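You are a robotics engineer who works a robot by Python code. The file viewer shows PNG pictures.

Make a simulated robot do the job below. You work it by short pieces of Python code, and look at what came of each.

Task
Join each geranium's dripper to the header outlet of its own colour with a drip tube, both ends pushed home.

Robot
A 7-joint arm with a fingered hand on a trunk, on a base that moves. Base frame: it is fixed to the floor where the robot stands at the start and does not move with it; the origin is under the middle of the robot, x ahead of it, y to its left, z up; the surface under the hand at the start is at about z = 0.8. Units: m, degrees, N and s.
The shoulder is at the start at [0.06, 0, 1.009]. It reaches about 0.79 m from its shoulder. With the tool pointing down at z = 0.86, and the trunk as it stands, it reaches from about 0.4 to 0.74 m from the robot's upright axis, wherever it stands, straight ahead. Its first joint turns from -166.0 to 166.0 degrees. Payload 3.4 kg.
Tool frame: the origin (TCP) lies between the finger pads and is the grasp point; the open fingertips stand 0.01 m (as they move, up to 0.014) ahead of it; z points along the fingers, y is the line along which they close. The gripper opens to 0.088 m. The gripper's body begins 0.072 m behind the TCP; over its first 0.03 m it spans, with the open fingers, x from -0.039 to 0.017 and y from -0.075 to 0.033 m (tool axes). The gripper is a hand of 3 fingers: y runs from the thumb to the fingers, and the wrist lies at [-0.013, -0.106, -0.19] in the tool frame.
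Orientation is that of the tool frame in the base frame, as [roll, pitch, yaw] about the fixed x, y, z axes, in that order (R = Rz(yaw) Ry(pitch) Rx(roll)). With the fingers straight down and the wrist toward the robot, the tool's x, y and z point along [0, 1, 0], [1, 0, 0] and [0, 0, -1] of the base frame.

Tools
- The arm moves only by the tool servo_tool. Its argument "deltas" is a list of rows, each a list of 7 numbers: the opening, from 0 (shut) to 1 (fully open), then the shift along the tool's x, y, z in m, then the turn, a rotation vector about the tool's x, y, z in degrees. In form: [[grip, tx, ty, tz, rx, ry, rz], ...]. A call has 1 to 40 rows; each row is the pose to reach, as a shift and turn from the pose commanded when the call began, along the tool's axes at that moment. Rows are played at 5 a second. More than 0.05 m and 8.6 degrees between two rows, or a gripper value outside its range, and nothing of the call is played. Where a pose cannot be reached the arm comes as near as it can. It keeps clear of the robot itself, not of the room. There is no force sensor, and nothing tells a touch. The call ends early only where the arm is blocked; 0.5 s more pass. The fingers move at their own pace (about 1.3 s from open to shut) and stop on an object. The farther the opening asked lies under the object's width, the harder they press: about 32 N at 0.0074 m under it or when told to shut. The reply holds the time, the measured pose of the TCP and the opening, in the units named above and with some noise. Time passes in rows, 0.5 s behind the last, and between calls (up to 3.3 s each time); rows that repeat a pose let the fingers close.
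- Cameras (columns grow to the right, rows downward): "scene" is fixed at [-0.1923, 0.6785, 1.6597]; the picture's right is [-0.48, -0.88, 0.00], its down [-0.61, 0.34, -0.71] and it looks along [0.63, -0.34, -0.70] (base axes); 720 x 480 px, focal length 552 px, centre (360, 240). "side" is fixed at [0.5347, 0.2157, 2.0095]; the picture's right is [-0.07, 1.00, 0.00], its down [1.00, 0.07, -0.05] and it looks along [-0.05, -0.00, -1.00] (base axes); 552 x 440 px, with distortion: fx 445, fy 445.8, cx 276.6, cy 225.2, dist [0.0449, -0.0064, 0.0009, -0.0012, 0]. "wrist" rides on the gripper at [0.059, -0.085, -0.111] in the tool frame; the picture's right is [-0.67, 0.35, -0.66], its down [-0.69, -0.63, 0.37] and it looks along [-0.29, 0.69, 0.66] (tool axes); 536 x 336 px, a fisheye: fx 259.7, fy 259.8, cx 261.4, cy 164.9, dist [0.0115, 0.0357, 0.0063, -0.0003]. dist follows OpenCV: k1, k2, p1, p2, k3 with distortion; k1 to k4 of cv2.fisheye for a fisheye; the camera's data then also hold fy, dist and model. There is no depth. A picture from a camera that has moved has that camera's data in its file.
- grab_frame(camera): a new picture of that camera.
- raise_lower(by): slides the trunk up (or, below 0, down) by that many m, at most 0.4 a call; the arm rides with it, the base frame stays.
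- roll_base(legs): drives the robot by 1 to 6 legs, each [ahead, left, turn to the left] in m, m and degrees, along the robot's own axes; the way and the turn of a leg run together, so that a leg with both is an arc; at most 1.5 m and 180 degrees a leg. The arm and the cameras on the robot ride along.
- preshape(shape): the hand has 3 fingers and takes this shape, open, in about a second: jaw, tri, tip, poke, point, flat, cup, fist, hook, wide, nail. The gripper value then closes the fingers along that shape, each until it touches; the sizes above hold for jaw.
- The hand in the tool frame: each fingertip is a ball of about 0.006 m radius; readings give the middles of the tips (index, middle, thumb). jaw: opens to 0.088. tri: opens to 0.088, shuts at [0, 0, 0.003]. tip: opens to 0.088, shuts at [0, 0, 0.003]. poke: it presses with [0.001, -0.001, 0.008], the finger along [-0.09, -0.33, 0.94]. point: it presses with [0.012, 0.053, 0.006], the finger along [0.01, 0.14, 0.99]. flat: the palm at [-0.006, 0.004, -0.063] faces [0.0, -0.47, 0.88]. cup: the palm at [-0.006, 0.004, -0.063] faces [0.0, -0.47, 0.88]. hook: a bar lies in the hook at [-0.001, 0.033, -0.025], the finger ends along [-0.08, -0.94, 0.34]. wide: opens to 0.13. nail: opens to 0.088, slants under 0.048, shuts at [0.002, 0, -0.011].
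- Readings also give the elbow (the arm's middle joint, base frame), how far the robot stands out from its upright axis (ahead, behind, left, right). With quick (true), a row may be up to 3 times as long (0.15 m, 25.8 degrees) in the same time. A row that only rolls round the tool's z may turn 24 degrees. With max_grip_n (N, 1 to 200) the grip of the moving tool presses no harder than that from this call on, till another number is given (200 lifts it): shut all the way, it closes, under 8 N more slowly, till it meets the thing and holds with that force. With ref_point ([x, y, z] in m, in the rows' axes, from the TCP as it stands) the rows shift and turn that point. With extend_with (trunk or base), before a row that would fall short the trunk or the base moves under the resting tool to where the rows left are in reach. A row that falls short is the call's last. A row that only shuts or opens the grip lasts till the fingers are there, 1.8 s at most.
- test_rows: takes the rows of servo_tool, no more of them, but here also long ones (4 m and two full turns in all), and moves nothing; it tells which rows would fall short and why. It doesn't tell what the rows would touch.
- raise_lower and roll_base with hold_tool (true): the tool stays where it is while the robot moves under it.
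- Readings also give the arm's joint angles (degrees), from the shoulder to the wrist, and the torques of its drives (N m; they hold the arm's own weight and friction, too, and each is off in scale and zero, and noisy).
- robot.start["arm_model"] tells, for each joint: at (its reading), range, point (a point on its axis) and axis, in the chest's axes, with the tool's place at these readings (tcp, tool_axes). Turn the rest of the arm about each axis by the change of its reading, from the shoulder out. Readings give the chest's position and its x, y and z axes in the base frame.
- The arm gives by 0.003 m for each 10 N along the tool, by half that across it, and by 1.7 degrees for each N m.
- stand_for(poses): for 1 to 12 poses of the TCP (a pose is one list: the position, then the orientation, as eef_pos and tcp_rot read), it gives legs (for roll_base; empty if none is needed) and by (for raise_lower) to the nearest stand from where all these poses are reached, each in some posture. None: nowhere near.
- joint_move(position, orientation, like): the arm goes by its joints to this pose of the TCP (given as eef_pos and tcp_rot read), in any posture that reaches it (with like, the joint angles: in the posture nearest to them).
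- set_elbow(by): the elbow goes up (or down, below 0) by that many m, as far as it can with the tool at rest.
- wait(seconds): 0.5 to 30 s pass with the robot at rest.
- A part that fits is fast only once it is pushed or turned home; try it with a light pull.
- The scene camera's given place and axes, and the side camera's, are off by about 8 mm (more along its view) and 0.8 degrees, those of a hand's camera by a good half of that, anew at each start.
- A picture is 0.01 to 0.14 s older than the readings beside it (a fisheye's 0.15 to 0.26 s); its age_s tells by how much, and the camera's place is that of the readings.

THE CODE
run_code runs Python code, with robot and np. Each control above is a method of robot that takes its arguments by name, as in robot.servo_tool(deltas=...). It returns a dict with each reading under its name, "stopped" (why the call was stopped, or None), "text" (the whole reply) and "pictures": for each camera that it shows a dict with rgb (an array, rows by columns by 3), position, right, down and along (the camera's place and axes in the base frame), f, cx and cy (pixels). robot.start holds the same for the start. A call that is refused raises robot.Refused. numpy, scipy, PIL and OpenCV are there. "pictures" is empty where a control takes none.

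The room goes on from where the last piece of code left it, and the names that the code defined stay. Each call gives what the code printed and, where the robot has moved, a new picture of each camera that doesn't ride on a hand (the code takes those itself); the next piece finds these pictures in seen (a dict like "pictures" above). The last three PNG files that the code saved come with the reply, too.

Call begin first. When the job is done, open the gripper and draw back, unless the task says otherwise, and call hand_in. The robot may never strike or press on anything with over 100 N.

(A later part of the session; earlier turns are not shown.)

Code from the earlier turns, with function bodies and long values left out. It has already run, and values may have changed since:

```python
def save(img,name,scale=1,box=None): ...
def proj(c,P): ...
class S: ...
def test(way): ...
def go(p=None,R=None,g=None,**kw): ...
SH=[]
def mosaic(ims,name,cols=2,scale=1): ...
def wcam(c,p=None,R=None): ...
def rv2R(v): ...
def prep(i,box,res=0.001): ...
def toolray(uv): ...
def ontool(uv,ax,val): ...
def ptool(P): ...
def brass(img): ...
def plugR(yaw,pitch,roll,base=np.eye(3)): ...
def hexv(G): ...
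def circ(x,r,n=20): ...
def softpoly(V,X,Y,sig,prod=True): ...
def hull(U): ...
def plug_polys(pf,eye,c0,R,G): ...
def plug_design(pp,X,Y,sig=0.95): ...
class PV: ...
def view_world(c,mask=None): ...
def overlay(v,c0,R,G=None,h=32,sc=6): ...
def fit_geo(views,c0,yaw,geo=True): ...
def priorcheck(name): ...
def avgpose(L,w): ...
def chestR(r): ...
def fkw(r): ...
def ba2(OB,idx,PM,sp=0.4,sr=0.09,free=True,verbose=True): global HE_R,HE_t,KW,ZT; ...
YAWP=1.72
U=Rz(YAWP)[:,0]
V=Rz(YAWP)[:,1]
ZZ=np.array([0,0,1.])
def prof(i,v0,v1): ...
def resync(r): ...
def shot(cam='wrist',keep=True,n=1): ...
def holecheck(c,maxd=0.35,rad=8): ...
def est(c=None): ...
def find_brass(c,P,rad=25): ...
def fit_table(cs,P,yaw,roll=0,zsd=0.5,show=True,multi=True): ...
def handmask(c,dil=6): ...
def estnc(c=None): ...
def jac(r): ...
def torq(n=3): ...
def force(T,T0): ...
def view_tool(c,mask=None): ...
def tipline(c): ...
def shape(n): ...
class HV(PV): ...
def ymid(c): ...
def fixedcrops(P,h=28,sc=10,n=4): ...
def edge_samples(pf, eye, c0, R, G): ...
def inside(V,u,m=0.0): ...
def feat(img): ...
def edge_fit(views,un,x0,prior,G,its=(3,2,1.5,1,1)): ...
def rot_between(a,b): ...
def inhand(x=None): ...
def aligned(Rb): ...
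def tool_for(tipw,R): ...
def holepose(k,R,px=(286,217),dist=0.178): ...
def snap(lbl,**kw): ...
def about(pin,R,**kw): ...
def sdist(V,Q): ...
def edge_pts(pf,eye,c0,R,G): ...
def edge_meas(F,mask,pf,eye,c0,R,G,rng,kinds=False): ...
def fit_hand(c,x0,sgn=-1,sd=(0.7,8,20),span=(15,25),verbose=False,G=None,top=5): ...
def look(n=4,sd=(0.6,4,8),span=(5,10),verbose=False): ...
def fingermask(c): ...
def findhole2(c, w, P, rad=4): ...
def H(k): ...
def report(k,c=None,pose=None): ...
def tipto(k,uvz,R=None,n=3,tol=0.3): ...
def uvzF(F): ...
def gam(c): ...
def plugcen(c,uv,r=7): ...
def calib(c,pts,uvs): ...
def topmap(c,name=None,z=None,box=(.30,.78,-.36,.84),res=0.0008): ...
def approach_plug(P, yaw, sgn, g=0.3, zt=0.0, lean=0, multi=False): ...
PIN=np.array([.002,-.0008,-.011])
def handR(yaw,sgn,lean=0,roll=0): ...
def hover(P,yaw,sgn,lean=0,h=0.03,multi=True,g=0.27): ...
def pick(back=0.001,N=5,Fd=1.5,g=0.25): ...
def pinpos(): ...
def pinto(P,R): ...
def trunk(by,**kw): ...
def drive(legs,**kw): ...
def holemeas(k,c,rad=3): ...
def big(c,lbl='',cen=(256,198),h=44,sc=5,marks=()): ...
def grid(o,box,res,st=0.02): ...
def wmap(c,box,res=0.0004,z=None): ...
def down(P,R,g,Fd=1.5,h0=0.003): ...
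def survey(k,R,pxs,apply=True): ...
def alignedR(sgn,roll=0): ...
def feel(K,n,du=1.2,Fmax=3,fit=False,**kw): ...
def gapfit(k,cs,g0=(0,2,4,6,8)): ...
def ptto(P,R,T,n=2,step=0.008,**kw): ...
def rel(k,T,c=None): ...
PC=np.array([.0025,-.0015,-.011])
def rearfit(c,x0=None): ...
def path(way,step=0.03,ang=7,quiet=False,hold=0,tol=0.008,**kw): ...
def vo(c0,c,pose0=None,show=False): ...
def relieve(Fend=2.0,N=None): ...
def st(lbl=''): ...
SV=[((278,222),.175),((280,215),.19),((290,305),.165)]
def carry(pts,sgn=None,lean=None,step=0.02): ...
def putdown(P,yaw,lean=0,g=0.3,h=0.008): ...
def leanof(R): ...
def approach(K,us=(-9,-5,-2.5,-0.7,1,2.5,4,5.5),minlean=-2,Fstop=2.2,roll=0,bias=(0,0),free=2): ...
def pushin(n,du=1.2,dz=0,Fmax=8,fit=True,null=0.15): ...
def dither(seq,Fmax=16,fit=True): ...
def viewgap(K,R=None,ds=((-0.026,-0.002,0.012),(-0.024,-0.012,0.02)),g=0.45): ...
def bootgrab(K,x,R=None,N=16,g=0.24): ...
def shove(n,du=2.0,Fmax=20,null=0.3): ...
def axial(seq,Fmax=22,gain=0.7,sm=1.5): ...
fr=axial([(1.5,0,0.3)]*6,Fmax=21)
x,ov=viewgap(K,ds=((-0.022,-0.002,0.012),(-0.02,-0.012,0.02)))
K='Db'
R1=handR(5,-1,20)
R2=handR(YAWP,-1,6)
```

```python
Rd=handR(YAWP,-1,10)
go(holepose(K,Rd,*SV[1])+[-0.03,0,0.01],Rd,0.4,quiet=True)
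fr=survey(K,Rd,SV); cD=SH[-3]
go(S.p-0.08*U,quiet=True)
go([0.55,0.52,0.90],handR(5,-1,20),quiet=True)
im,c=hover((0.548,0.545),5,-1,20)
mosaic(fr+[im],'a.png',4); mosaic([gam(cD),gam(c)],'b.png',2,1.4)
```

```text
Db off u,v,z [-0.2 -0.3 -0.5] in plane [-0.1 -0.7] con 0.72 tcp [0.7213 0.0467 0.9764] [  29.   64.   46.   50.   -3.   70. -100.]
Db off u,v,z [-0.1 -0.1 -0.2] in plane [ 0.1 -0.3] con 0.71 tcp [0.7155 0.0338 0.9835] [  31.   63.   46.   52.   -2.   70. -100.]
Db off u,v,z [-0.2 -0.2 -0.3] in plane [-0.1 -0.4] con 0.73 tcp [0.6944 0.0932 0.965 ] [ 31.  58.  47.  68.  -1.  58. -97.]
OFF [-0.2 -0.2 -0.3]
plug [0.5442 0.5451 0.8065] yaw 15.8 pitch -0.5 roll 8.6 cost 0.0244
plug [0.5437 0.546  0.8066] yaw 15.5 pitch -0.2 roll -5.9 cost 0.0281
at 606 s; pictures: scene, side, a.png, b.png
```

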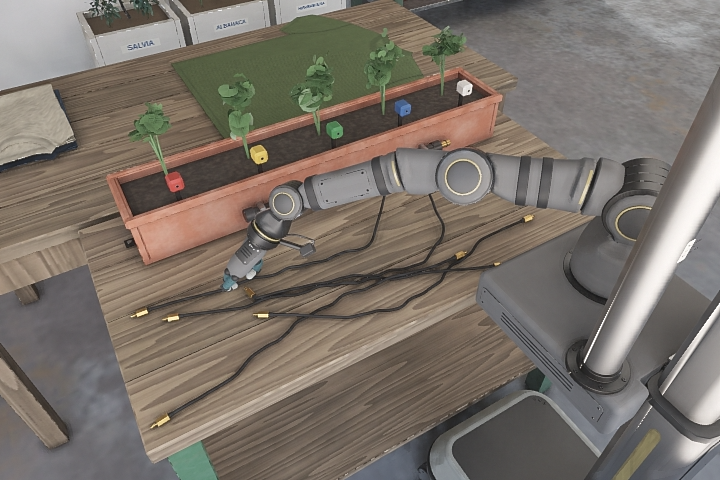

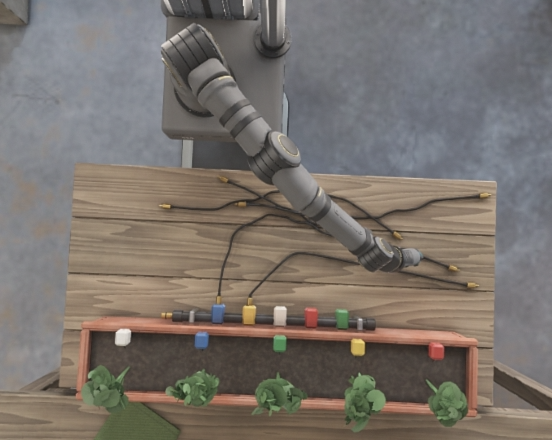

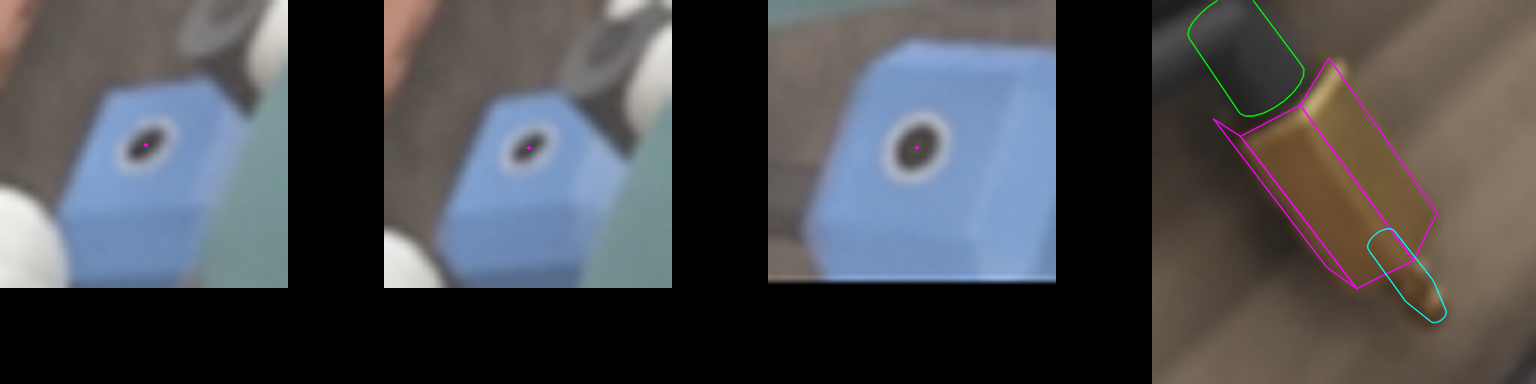

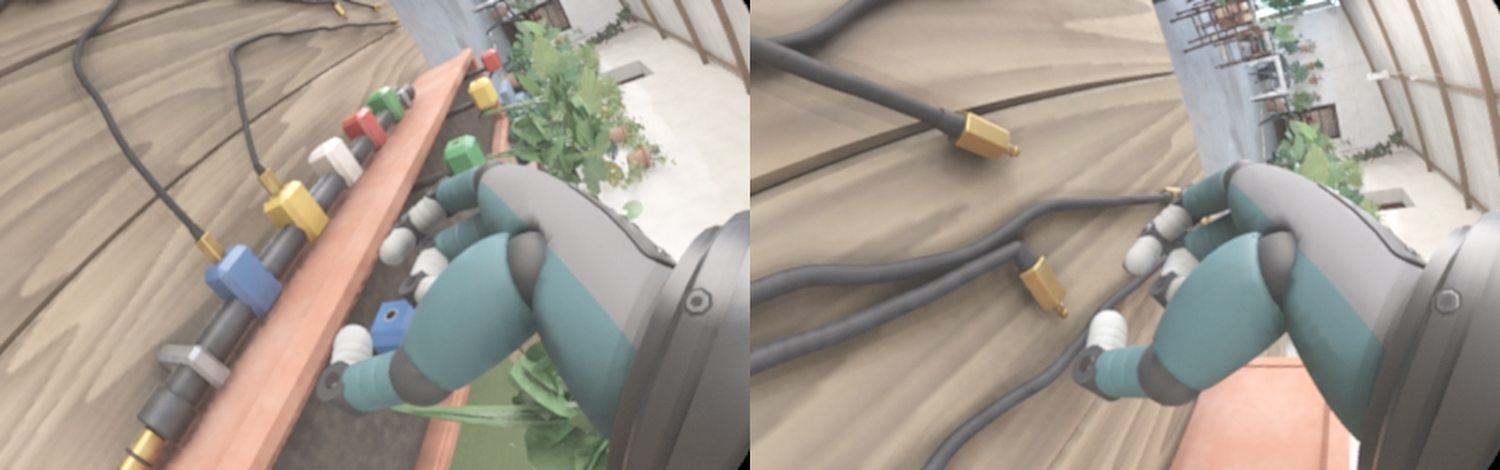

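```python
im0=pick(back=0.004)
h=H(K)
def carry(pts,sgn=None,lean=None,step=0.02,**kw):
    sgn=sgn or S.sgn; lean=S.lean if lean is None else lean
    way=[]
    for x,y,z,yw in pts:
        R=handR(yw,sgn,lean); way.append((np.array([x,y,z])-R@PIN,R))
    path(way,step=step,ang=6,quiet=True,**kw)
carry([(0.55,0.52,0.90,10),(0.56,0.40,1.03,5)],step=0.035,max_grip_n=9)
c,im1=look(span=(10,20),sd=(0.6,6,15)); sc1=shot('scene')
carry([(0.60,0.22,1.06,2),(0.66,0.09,1.02,2),(h[0]-0.05,h[1]-0.001,h[2],YAWP)],step=0.035)
c,im2=look(span=(10,20),sd=(0.6,6,15)); report(K)
mosaic([im0,im1,im2],'a.png',3); mosaic([sc1['rgb'],gam(c)],'b.png',2)
```

```text
down: pinch height mm 5.8 F [ 0.  -0.2  1.9] xy err [-0.1  1.8]
in hand [  0.8  -1.6  -9.8  -4.8 -16.6  17.3] tip [-20.2   0.2  -3.5] +- [0.  0.2 0.3] px [281.5 234.1] score 15.2
width 0.0083
in hand [  0.6  -1.7  -9.   -5.5 -12.2  -0.5] tip [-20.8   0.4  -4.4] +- [0.2 0.4 0.3] px [283.3 234.2] score 24.2
in hand [-0.1 -1.4 -8.  -2.7  6.5 44.8] tip [-21.9  -0.4 -10.5] +- [0.  0.  0.1] px [291.6 234.4] score 24.6
tip-hole u,v,z mm [-26.8   4.5   3.4] axis yaw 3.3 up 26.5
at 620 s; pictures: scene, side, a.png, b.png
```

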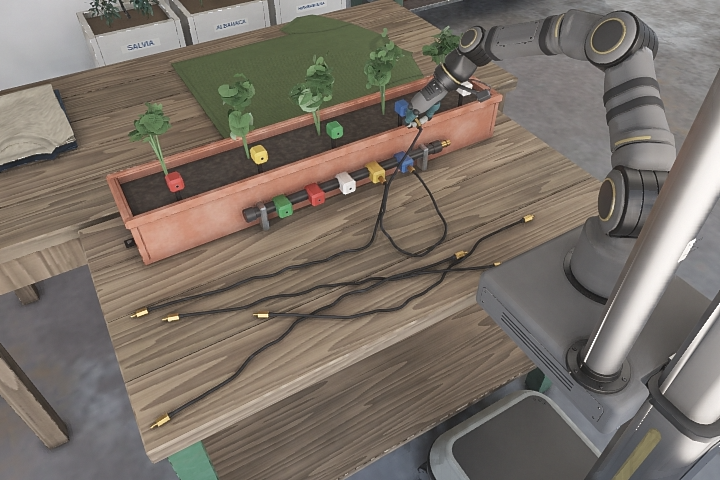

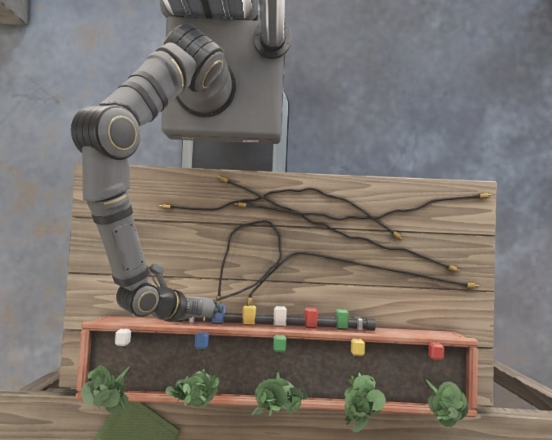

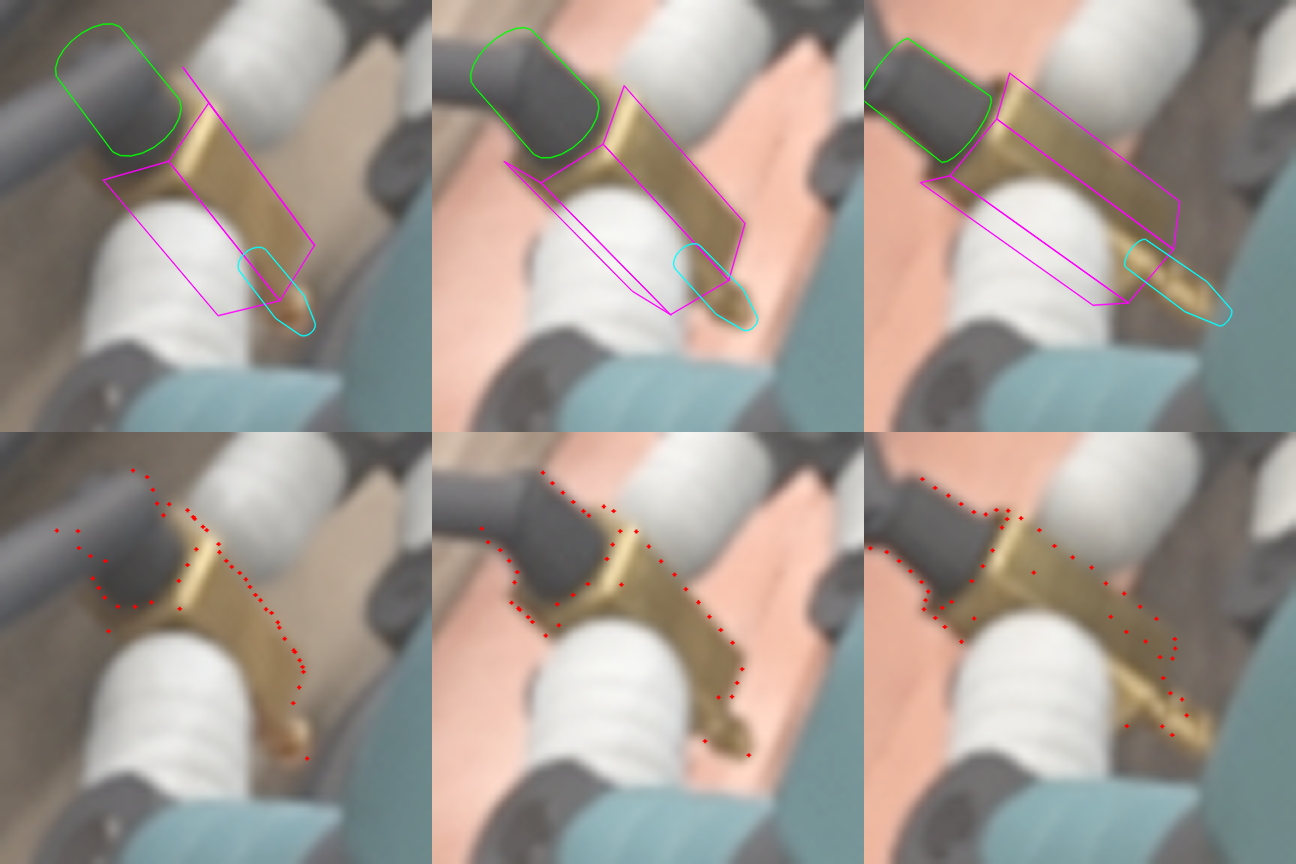

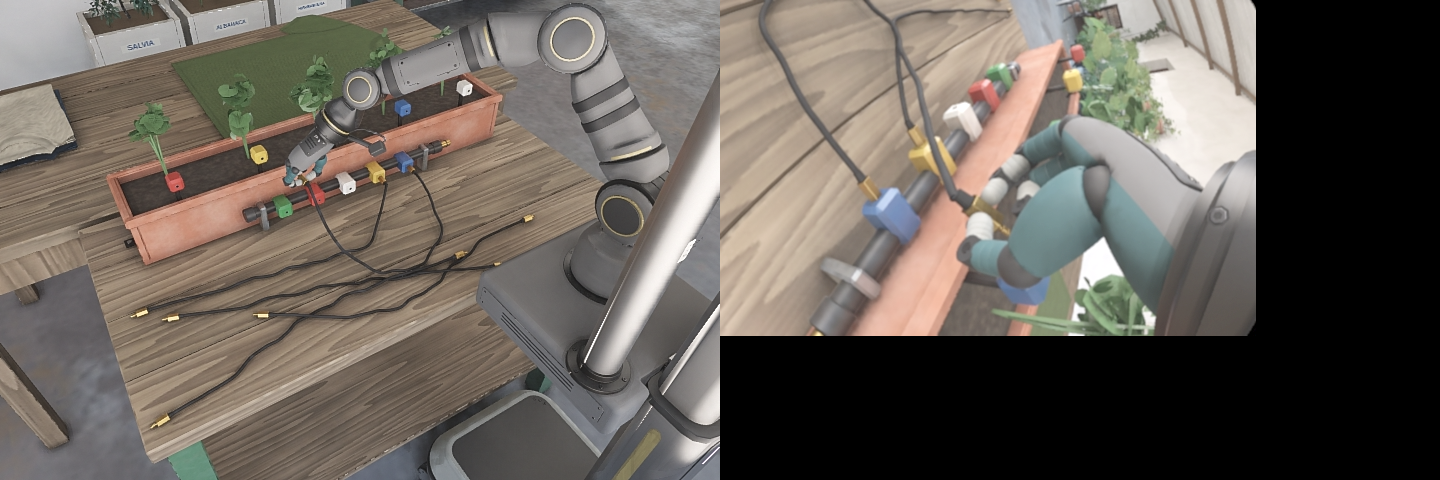

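```python
c,im2=look(span=(10,15),sd=(0.6,6,15)); report(K)
if S.x[4]<13:
    fr=approach(K,minlean=4,bias=(0,-0.4))
    mosaic(fr,'a.png',4); mosaic([im2,S.im],'b.png',3)
else: save(im2,'b.png')
```

```text
in hand [-0.1 -1.4 -7.9 -2.3  6.3 38.8] tip [-22.   -0.5 -10.3] +- [0.  0.1 0.4] px [291.3 234.7] score 24.3
tip-hole u,v,z mm [-26.6   4.4   3.2] axis yaw 2.9 up 26.3
in hand [-0.1 -1.5 -8.2 -2.9  7.8 71.8] tip [-21.9  -0.5 -11.2] +- [0.1 0.1 0.1] px [292.4 234.1] score 25.0
t 621.2 lean 4.0 F [0. 0. 0.] tip-hole u,v,z mm [-10.6   3.5  -0.6] axis yaw 0.8 up 11.9
in hand [-0.1 -1.4 -8.  -3.1  7.8 66.4] tip [-21.9  -0.3 -11. ] +- [0.1 0.1 0.1] px [292.3 234. ] score 24.6
t 621.8 lean 4.0 F [ 0.  0. -0.] tip-hole u,v,z mm [-5.   2.  -0.7] axis yaw 0.5 up 11.8
in hand [-0.2 -1.5 -8.  -2.6  7.9 -4.7] tip [-22.   -0.5 -11. ] +- [0.1 0.1 0.1] px [292.3 234.4] score 25.1
t 622.4 lean 4.1 F [-0.  0. -0.] tip-hole u,v,z mm [-2.3  1.  -0.6] axis yaw -0.4 up 12.0
in hand [-0.2 -1.4 -8.1 -2.8  8.5 57.9] tip [-21.9  -0.4 -11.3] +- [0.1 0.1 0.1] px [292.7 234. ] score 25.2
t 623.2 lean 4.0 F [ 0.2 -0.2 -0.2] tip-hole u,v,z mm [-0.2 -0.1  0.4] axis yaw -0.3 up 12.5
in hand [-0.2 -1.5 -8.  -2.6  8.2 44.3] tip [-22.   -0.5 -11.1] +- [0.1 0.1 0.2] px [292.4 234.4] score 24.0
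t 623.9 lean 4.1 F [ 0.1  0.  -0.3] tip-hole u,v,z mm [ 2.  -0.  -0.2] axis yaw -0.5 up 12.3
in hand [-0.2 -1.6 -8.1 -2.1  9.1 40.3] tip [-21.9  -0.7 -11.6] +- [0.  0.1 0.1] px [292.8 234.4] score 24.9
t 624.5 lean 4.0 F [ 0.3  0.5 -0. ] tip-hole u,v,z mm [ 2.8  0.7 -0.4] axis yaw -0.9 up 13.1
in hand [ 0.2 -1.5 -8.7 -1.8 10.4 38.2] tip [-21.5  -0.8 -12.7] +- [0.1 0.3 0.6] px [293.7 233.8] score 26.5
t 625.0 lean 4.0 F [-1.3  1.  -0.6] tip-hole u,v,z mm [ 3.9 -0.1 -0.4] axis yaw -1.2 up 14.4
in hand [ 2.  -1.5 -9.  -1.7 12.  34.4] tip [-19.5  -0.9 -13.5] +- [0.2 0.2 0.3] px [292.6 231.5] score 23.4
t 625.8 lean 4.1 F [-4.2  1.2 -0.6] tip-hole u,v,z mm [3.3 0.1 0.6] axis yaw -1.3 up 16.1
at 626 s; pictures: scene, side, a.png, b.png
```

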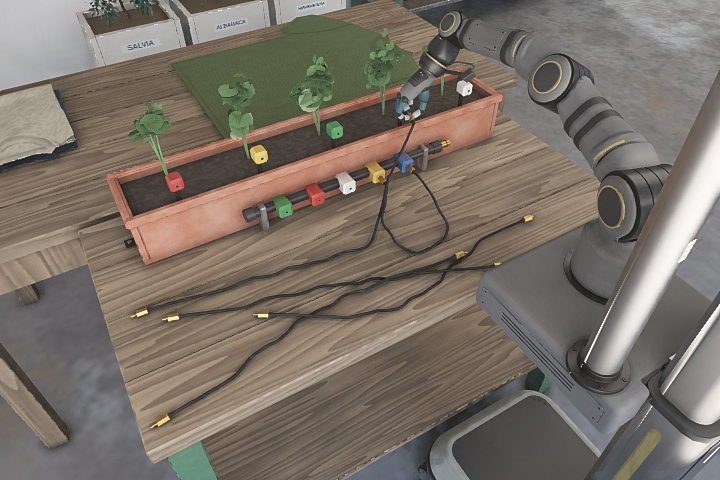

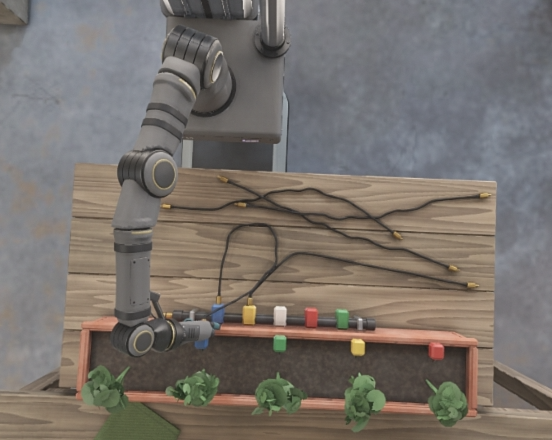

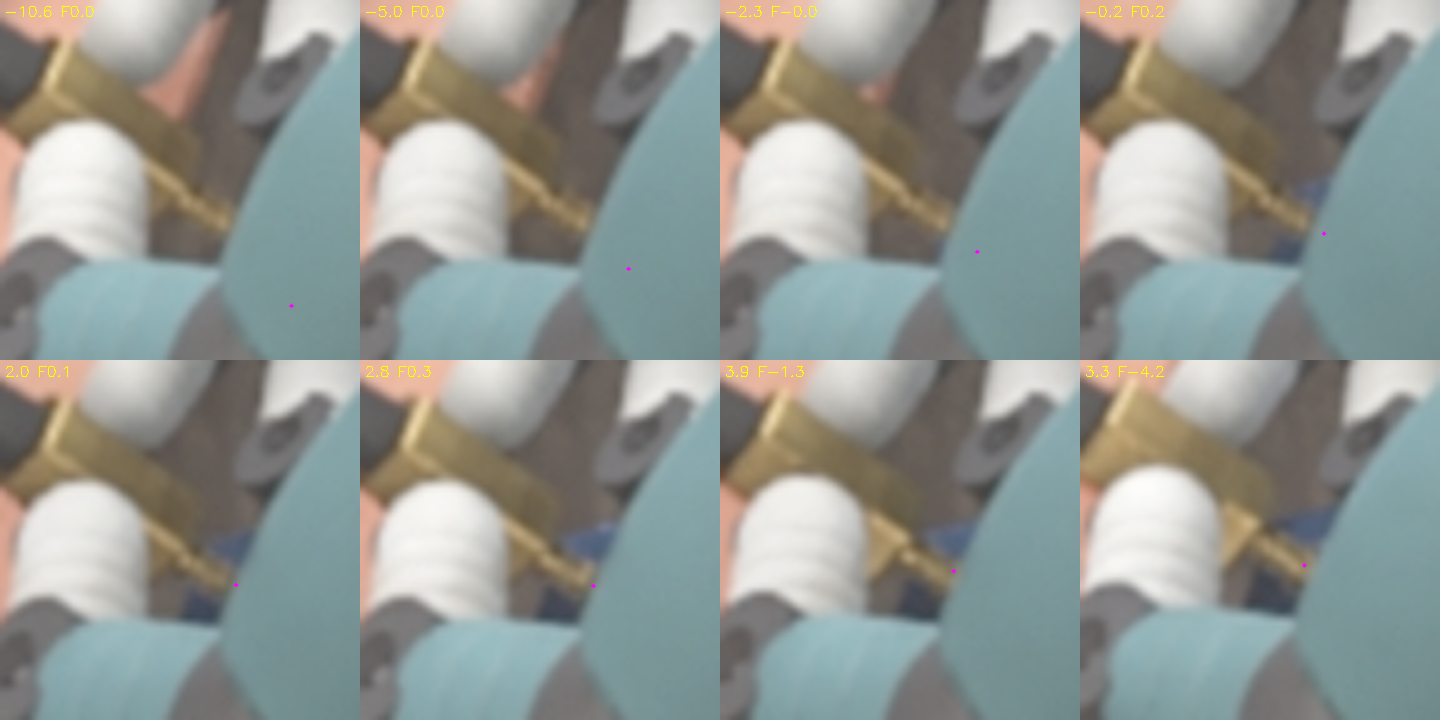

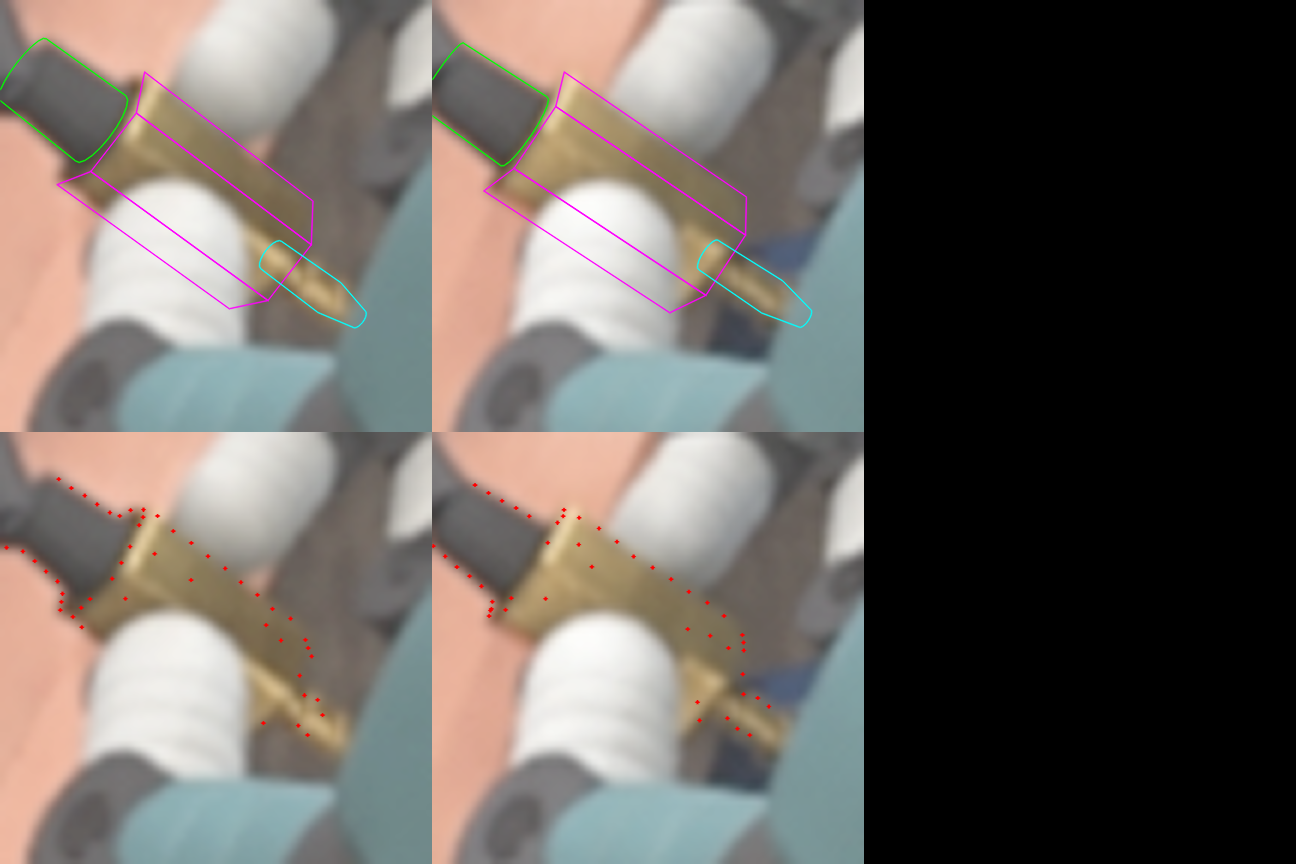

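```python
def levelpush(Fs,sm=1.4,gain=0.7):
    out=[]; F=force(np.array(S.last['joint torques']),S.T0); c=S.c
    for Ft in Fs:
        p,Rm=estnc(c); cc,a,tip=inhand(); aw=Rm@a; L=22.
        dv=np.clip(gain*L*(aw@V),-sm*.5,sm*.5); dz=np.clip(gain*L*aw[2],-sm,sm); du=np.clip((Ft+F@U)*0.3,-1,1.5)
        r=go(S.p+(du*U+dv*V+dz*ZZ)*1e-3,quiet=True,tol=0.025); F=force(np.array(r['joint torques']),S.T0)
        c,im=look(n=3,span=(5,5)); print('F',uvzF(F),end=' '); o=report(K,c)
        out.append(big(c,f'{o[0]:.1f} F{F@U:.1f}',cen=(280,224) if S.sgn<0 else (250,192),h=36,sc=5))
        if abs(o[1])>3 or abs(o[2])>3.5 or o[0]<1: print('lost?'); break
    return out
go(g=0.0,max_grip_n=14,quiet=True)
fr=levelpush([4,4,4,4,6,8,10,12]); mosaic(fr,'a.png',4)
```

```text
in hand [ 2.9 -1.4 -8.9  1.6 18.  43.8] tip [-18.1  -2.  -15.7] +- [0.2 0.4 0.5] px [293.3 230.8] score 26.6
F [-1.8  0.3 -0.7] tip-hole u,v,z mm [ 2.2 -1.8  3.8] axis yaw -4.9 up 22.1
lost?
at 627 s; pictures: scene, side, a.png
```

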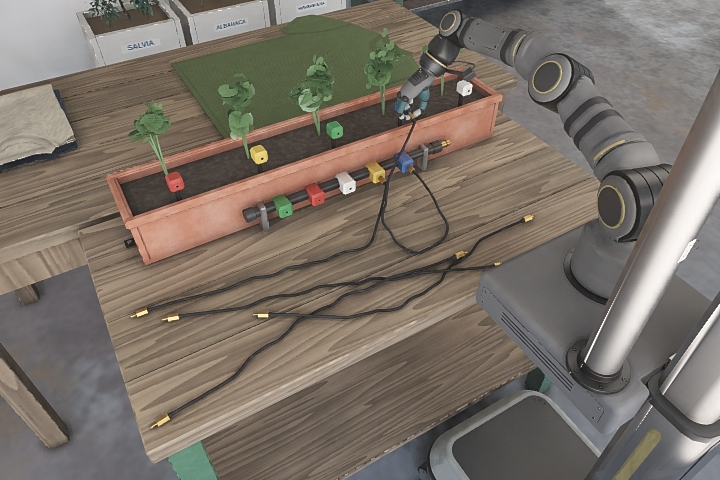

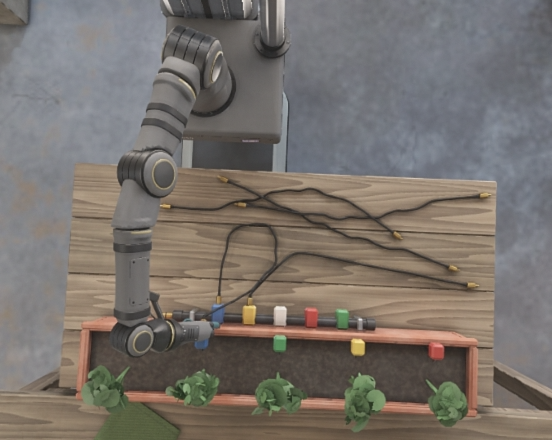

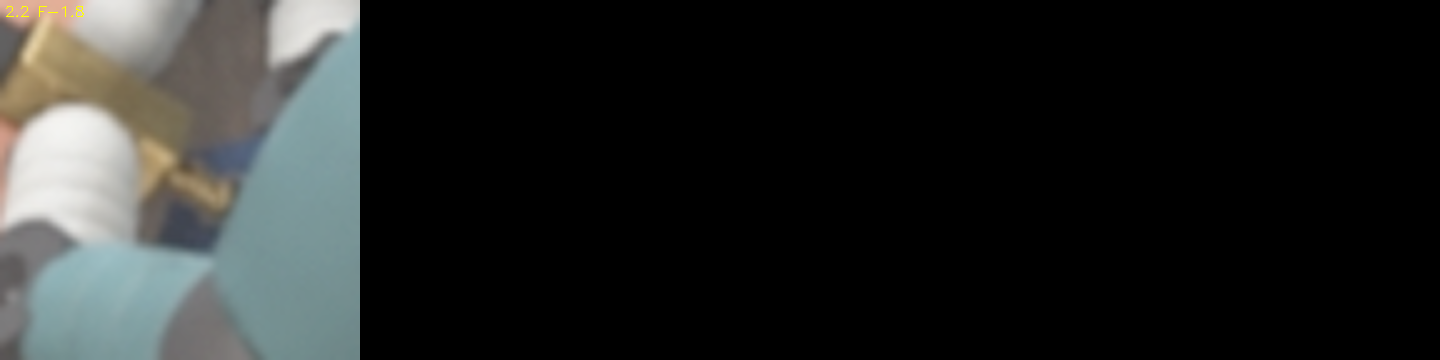

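```python
c,im=look(n=8,span=(10,10),verbose=True); report(K); p,Rm=estnc(c); w=wcam(c,p,Rm)
a=np.arange(16)*np.pi/8; ring=[(proj(w,H(K)+(np.cos(t)*V+np.sin(t)*ZZ)*0.003),(255,0,255)) for t in a]
mosaic([im,big(c,cen=(284,226),h=27,sc=16),big(c,cen=(284,226),h=27,sc=16,marks=ring)],'a.png',3)
print(uvzF(force(torq(1),S.T0)), S.last['width'])
```

```text
fit 19.6 [ 2.4 -1.7 -9.6  6.3 23.  20. ] [ 2.8 -1.5 -9.   1.5 17.5 25.8] 25.0
  fit 18.9 [ 2.4 -1.7 -9.6  6.3 23.  50. ] [ 2.9 -1.4 -8.9  3.5 20.2 53.7] 25.8
  fit 18.8 [ 2.4 -1.7 -9.6  6.3 23.  30. ] [ 2.8 -1.3 -8.7  3.6 20.3 51.3] 25.9
  fit 18.8 [  2.4  -1.7 -10.3   6.3  23.   10. ] [ 2.9 -1.4 -9.   3.5 20.3 -5.1] 25.8
  fit 18.3 [  2.4  -1.7 -10.3   1.3  23.   10. ] [ 2.8 -1.4 -8.9  2.3 18.6 25.4] 24.6
in hand [ 2.8 -1.4 -8.9  3.1 19.7 46.4] tip [-17.8  -2.5 -16.3] +- [0.2 0.2 0.4] px [293.7 231.2] score 25.9
tip-hole u,v,z mm [ 2.  -2.3  4.4] axis yaw -6.4 up 23.8
[-2.3  0.  -0.3] 0.0057
at 627 s; pictures: scene, side
```

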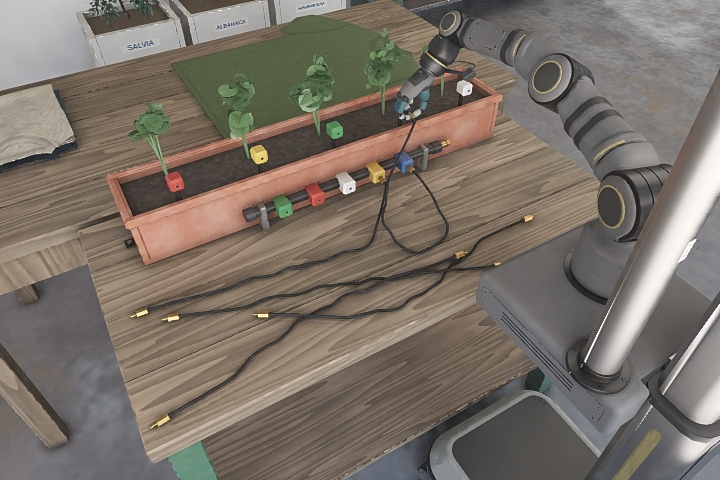

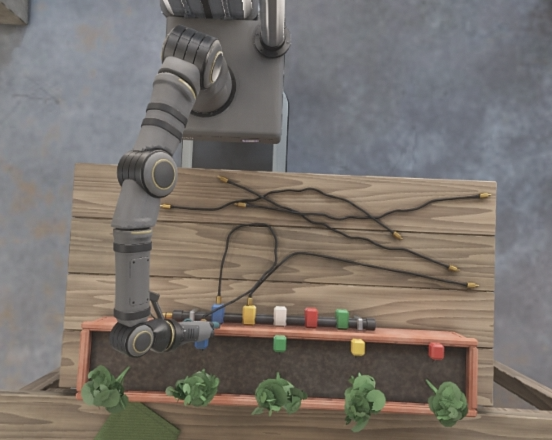

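```python
mosaic([im,big(c,cen=(284,226),h=27,sc=16),big(c,cen=(284,226),h=27,sc=16,marks=ring)],'c.png',3,0.7)
```

```text
at 627 s; pictures: c.png
```

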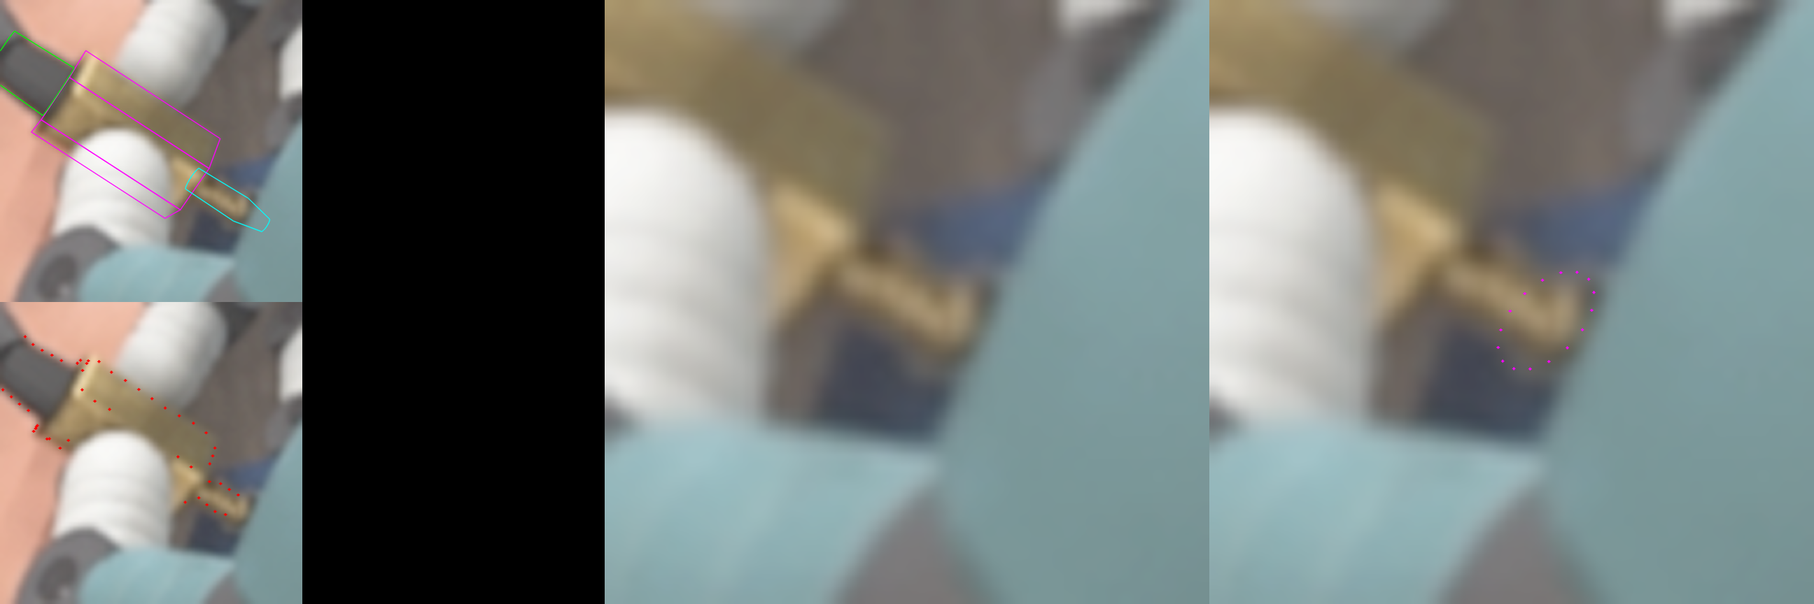

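```python
def levelpush(Fs,sm=1.5,gain=0.7):
    out=[]; F=force(np.array(S.last['joint torques']),S.T0); c=S.c
    for Ft in Fs:
        o=rel(K,inhand()[0],c)
        dv=np.clip(-gain*o[1],-sm*.5,sm*.5); dz=np.clip(-gain*o[2],-sm,sm); du=np.clip((Ft+F@U)*0.3,-1,1.5)
        r=go(S.p+(du*U+dv*V+dz*ZZ)*1e-3,quiet=True,tol=0.025); F=force(np.array(r['joint torques']),S.T0)
        c,im=look(n=3,span=(5,5),sd=(0.5,2.5,8)); print('F',uvzF(F),'centre',rel(K,inhand()[0],c),end=' '); o=report(K,c)
        p,Rm=estnc(c); out.append(big(c,f'{o[0]:.1f} F{F@U:.1f}',cen=(280,224) if S.sgn<0 else (250,192),h=36,sc=5))
        if abs(o[1])>4 or abs(o[2])>5.5 or o[0]<0.5: print('lost?'); break
    return out
S.x[3]=-1; S.x[4]=15
fr=levelpush([4,4,4,4,6,8,10,12]); mosaic(fr,'a.png',4)
```

```text
in hand [ 2.7 -1.5 -8.9 -0.1 12.3 30.7] tip [-18.8  -1.5 -13.6] +- [0.1 0.1 0.1] px [291.7 231.7] score 24.7
F [-4.2  2.2 -2.6] centre [-18.    0.2  -3.9] tip-hole u,v,z mm [ 3.1 -0.9  2.3] axis yaw -3.0 up 16.2
in hand [ 2.2 -1.4 -8.8  0.3 10.5 38.1] tip [-19.4  -1.5 -12.8] +- [0. 0. 0.] px [291.3 232.5] score 24.3
F [-4.   1.5 -3.3] centre [-17.1   1.   -3.1] tip-hole u,v,z mm [ 4.2 -0.3  2.4] axis yaw -3.3 up 14.5
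in hand [ 2.4 -1.6 -8.8  0.8  7.8 42.2] tip [-19.4  -1.9 -11.8] +- [0.  0.2 0.3] px [289.8 233.5] score 24.4
F [-4.5  2.5 -3.8] centre [-16.7   0.1  -1.8] tip-hole u,v,z mm [ 4.8 -1.4  2.7] axis yaw -3.8 up 11.7
in hand [ 2.4 -1.5 -8.5  0.2  4.7 47.2] tip [-19.5  -1.6 -10.3] +- [0.  0.1 0.1] px [288.2 233.6] score 22.2
F [-3.5  2.  -4.5] centre [-16.9   0.   -0.8] tip-hole u,v,z mm [ 4.8 -1.2  2.5] axis yaw -3.2 up 8.6
in hand [ 2.  -1.5 -8.2 -1.6  2.2 50.5] tip [-20.   -0.9  -9. ] +- [0.  0.  0.1] px [287.4 233.5] score 22.8
F [-5.1  1.2 -3. ] centre [-16.5  -0.5  -0.3] tip-hole u,v,z mm [ 5.4 -1.   2. ] axis yaw -1.3 up 6.0
in hand [ 2.5 -1.4 -8.  -3.4 -2.3 45. ] tip [-19.5  -0.1  -7.1] +- [0.  0.1 0.1] px [284.8 232.7] score 22.4
F [-4.8  1.3 -3. ] centre [-15.4  -0.2   0.8] tip-hole u,v,z mm [ 6.6 -0.1  1.4] axis yaw 0.3 up 1.6
in hand [ 2.2 -1.5 -7.9 -3.3 -4.1 44.6] tip [-19.7  -0.2  -6.3] +- [0.  0.  0.1] px [284.  233.3] score 22.3
F [-6.7  1.9 -3.1] centre [-14.8  -0.7   0.4] tip-hole u,v,z mm [ 7.2 -0.6  0.3] axis yaw 0.3 up -0.3
in hand [ 2.3 -1.5 -7.8 -3.8 -3.9 46.6] tip [-19.6   0.   -6.3] +- [0.  0.1 0. ] px [284.1 232.9] score 22.1
F [-8.   1.1 -2.6] centre [-14.2   0.8   0.3] tip-hole u,v,z mm [7.8 1.1 0.3] axis yaw 0.8 up -0.1
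at 632 s; pictures: scene, side, a.png
```

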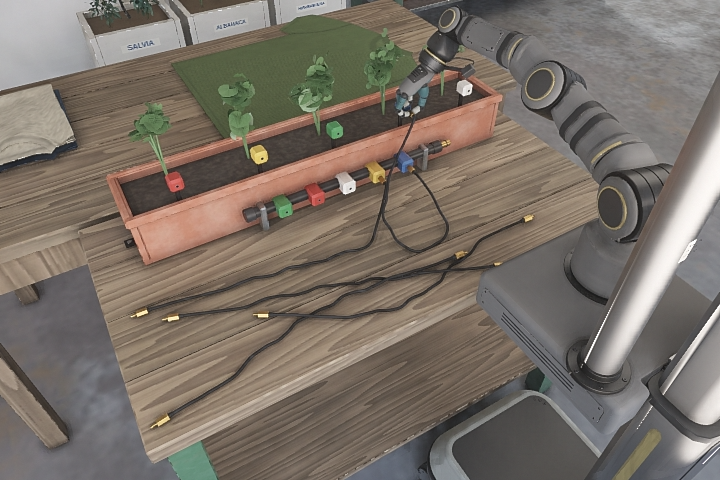

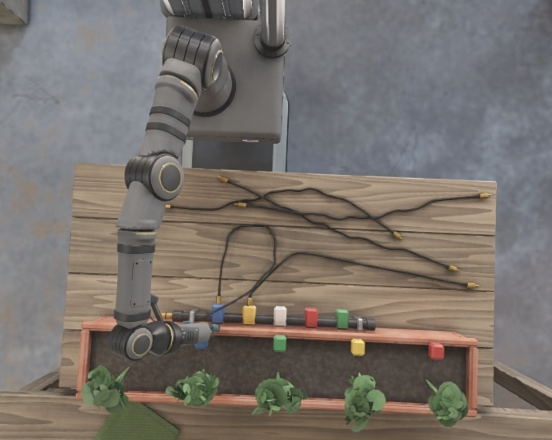

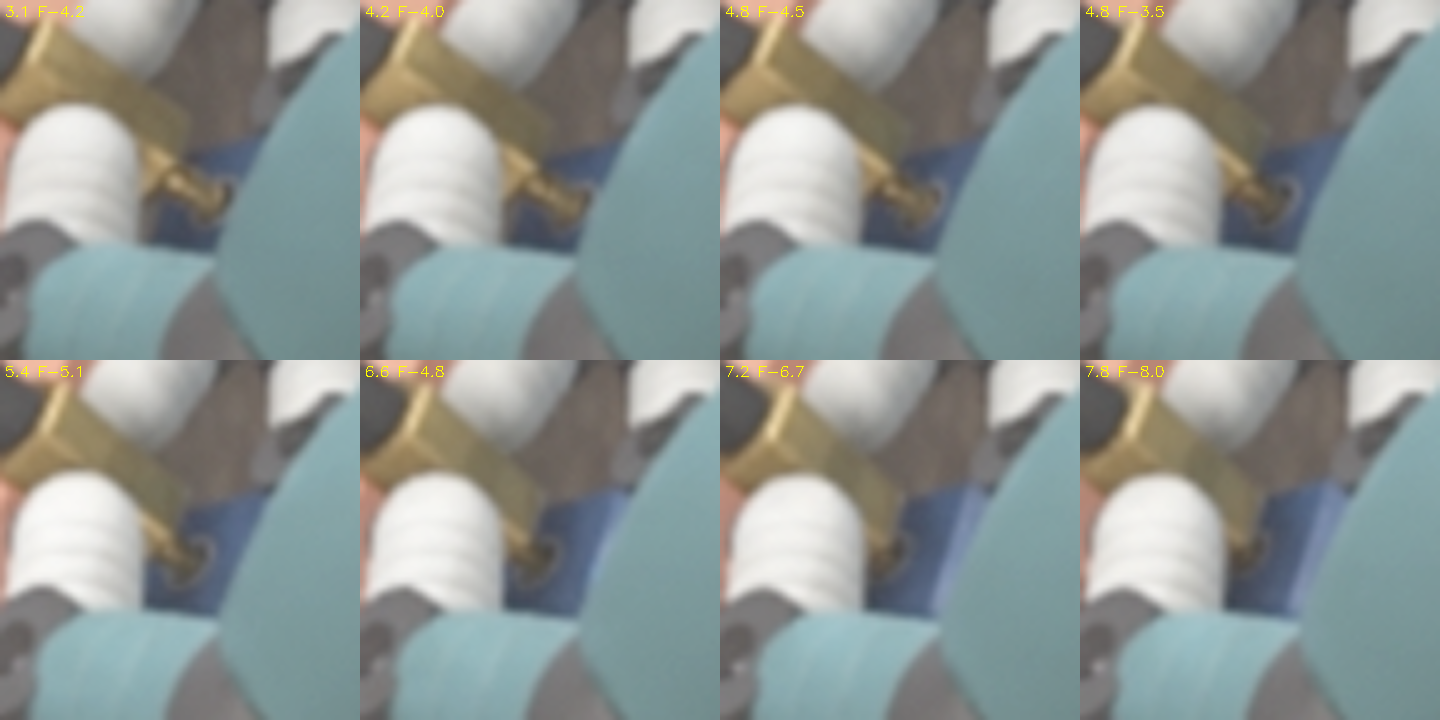

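```python
fr=levelpush([13,15,16,16]); mosaic(fr,'a.png',4); print(S.last['joint angles'])
```

```text
in hand [ 3.5 -1.5 -7.6 -2.9 -4.7 40.6] tip [-18.4  -0.4  -5.9] +- [0.1 0.1 0.1] px [282.1 232.5] score 22.3
F [-11.1   2.6  -2.8] centre [-13.6   0.3   0.1] tip-hole u,v,z mm [ 8.4  0.3 -0.2] axis yaw -0.1 up -0.8
in hand [ 3.9 -1.6 -7.6 -2.2 -3.8 39. ] tip [-18.   -0.7  -6.1] +- [0.1 0.1 0.2] px [281.8 232.3] score 24.2
F [-11.3   2.6  -2.4] centre [-14.    0.9   0.1] tip-hole u,v,z mm [8.  0.6 0.1] axis yaw -0.7 up 0.1
in hand [ 4.1 -1.6 -7.4 -2.1 -4.  47.8] tip [-17.8  -0.8  -5.9] +- [0.  0.1 0.1] px [281.2 232.4] score 23.4
F [-9.6  2.9 -2. ] centre [-13.   -0.2  -0.5] tip-hole u,v,z mm [ 9.  -0.6 -0.6] axis yaw -0.9 up -0.0
in hand [ 4.7 -1.6 -7.3 -2.7 -2.4 48.2] tip [-17.3  -0.6  -6.4] +- [0.1 0.2 0.2] px [281.4 231.3] score 23.1
F [-9.1  3.1 -3.8] centre [-13.5  -1.1  -0.2] tip-hole u,v,z mm [ 8.5 -1.2  0.4] axis yaw -0.3 up 1.6
[10.8, 81.4, 28.0, 10.6, 9.7, 88.0, -95.1]
at 634 s; pictures: scene, side, a.png
```

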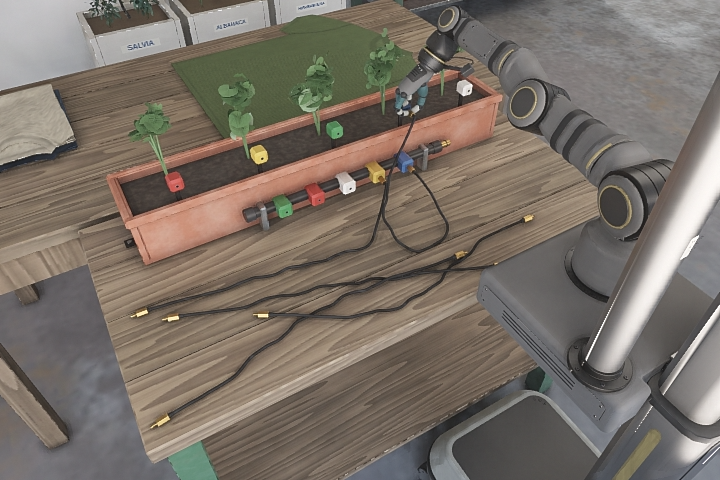

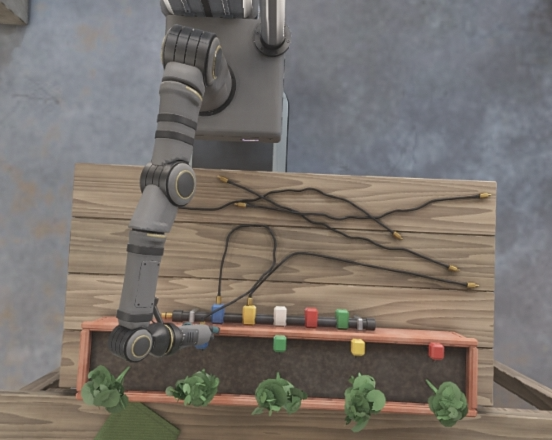

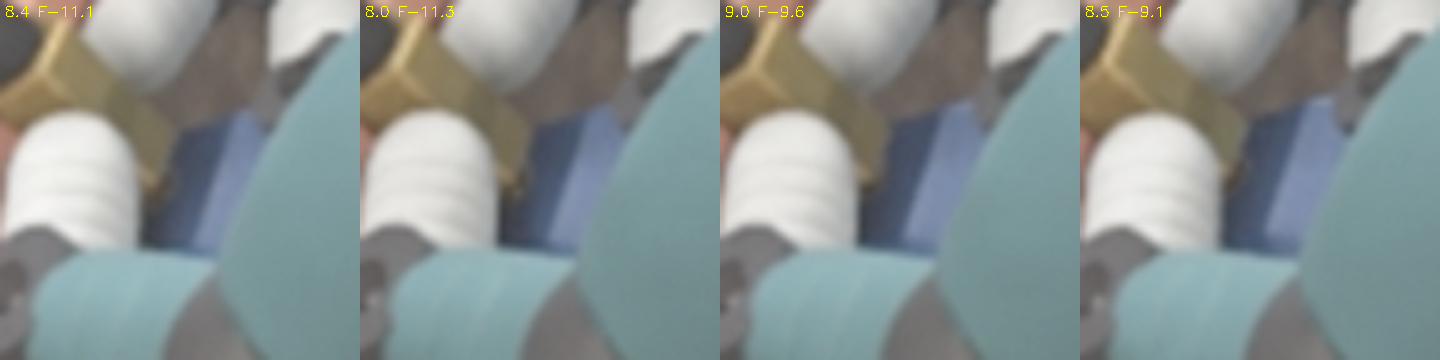

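```python
go(g=0.4,hold=1,quiet=True,tol=0.025); resync(S.last)
x,ov=viewgap(K,Rd,ds=((-0.024,-0.002,0.012),(-0.022,-0.012,0.02))); mosaic(ov,'b.png',2)
def home(K,R,x,Fmax=21,n=12):
    bootgrab(K,x,R); fr=axial([(0.5,0,0.2),(1,0,0.2)]+[(1.6,0,0.2)]*n,Fmax=Fmax); return fr
if 0<x[0]<9:
    fr=home(K,Rd,x); mosaic(fr,'a.png',4)
```

```text
Db gap mm 3.8 +- 0.3 [-0.2  0.   0.7 -1.2 35.7] score 53.1
boot width 0.0037 F [-1.1 -0.5  0.2] PC [-29.7  -0.9  -0.5]
F [-4.  -0.7  0. ] PC [-29.3  -0.   -0.3] w 0.0037
F [-3.1 -0.6 -0.2] PC [-28.8  -0.4   0.1] w 0.0027
F [-6.9 -0.7 -0.4] PC [-27.8  -0.    2.3] w 0.0027
F [-10.4  -0.3   0.7] PC [-27.5   0.4   1. ] w 0.0029
F [-15.1   1.   -0.6] PC [-27.1   1.6  -1.4] w 0.0029
F [-11.5   1.4  -0.3] PC [-24.1   0.5   0.7] w 0.0029
F [-12.1   1.3  -0.4] PC [-22.4   0.1   0.4] w 0.0029
F [-14.6   1.8   0.2] PC [-22.9   0.3  -0.5] w 0.0029
F [-19.8   1.6  -0.2] PC [-22.3  -0.   -1.2] w 0.0032
F [-25.4   0.7  -3.6] PC [-22.6   1.4  -0.4] w 0.0032
at 651 s; pictures: scene, side, b.png, a.png
```

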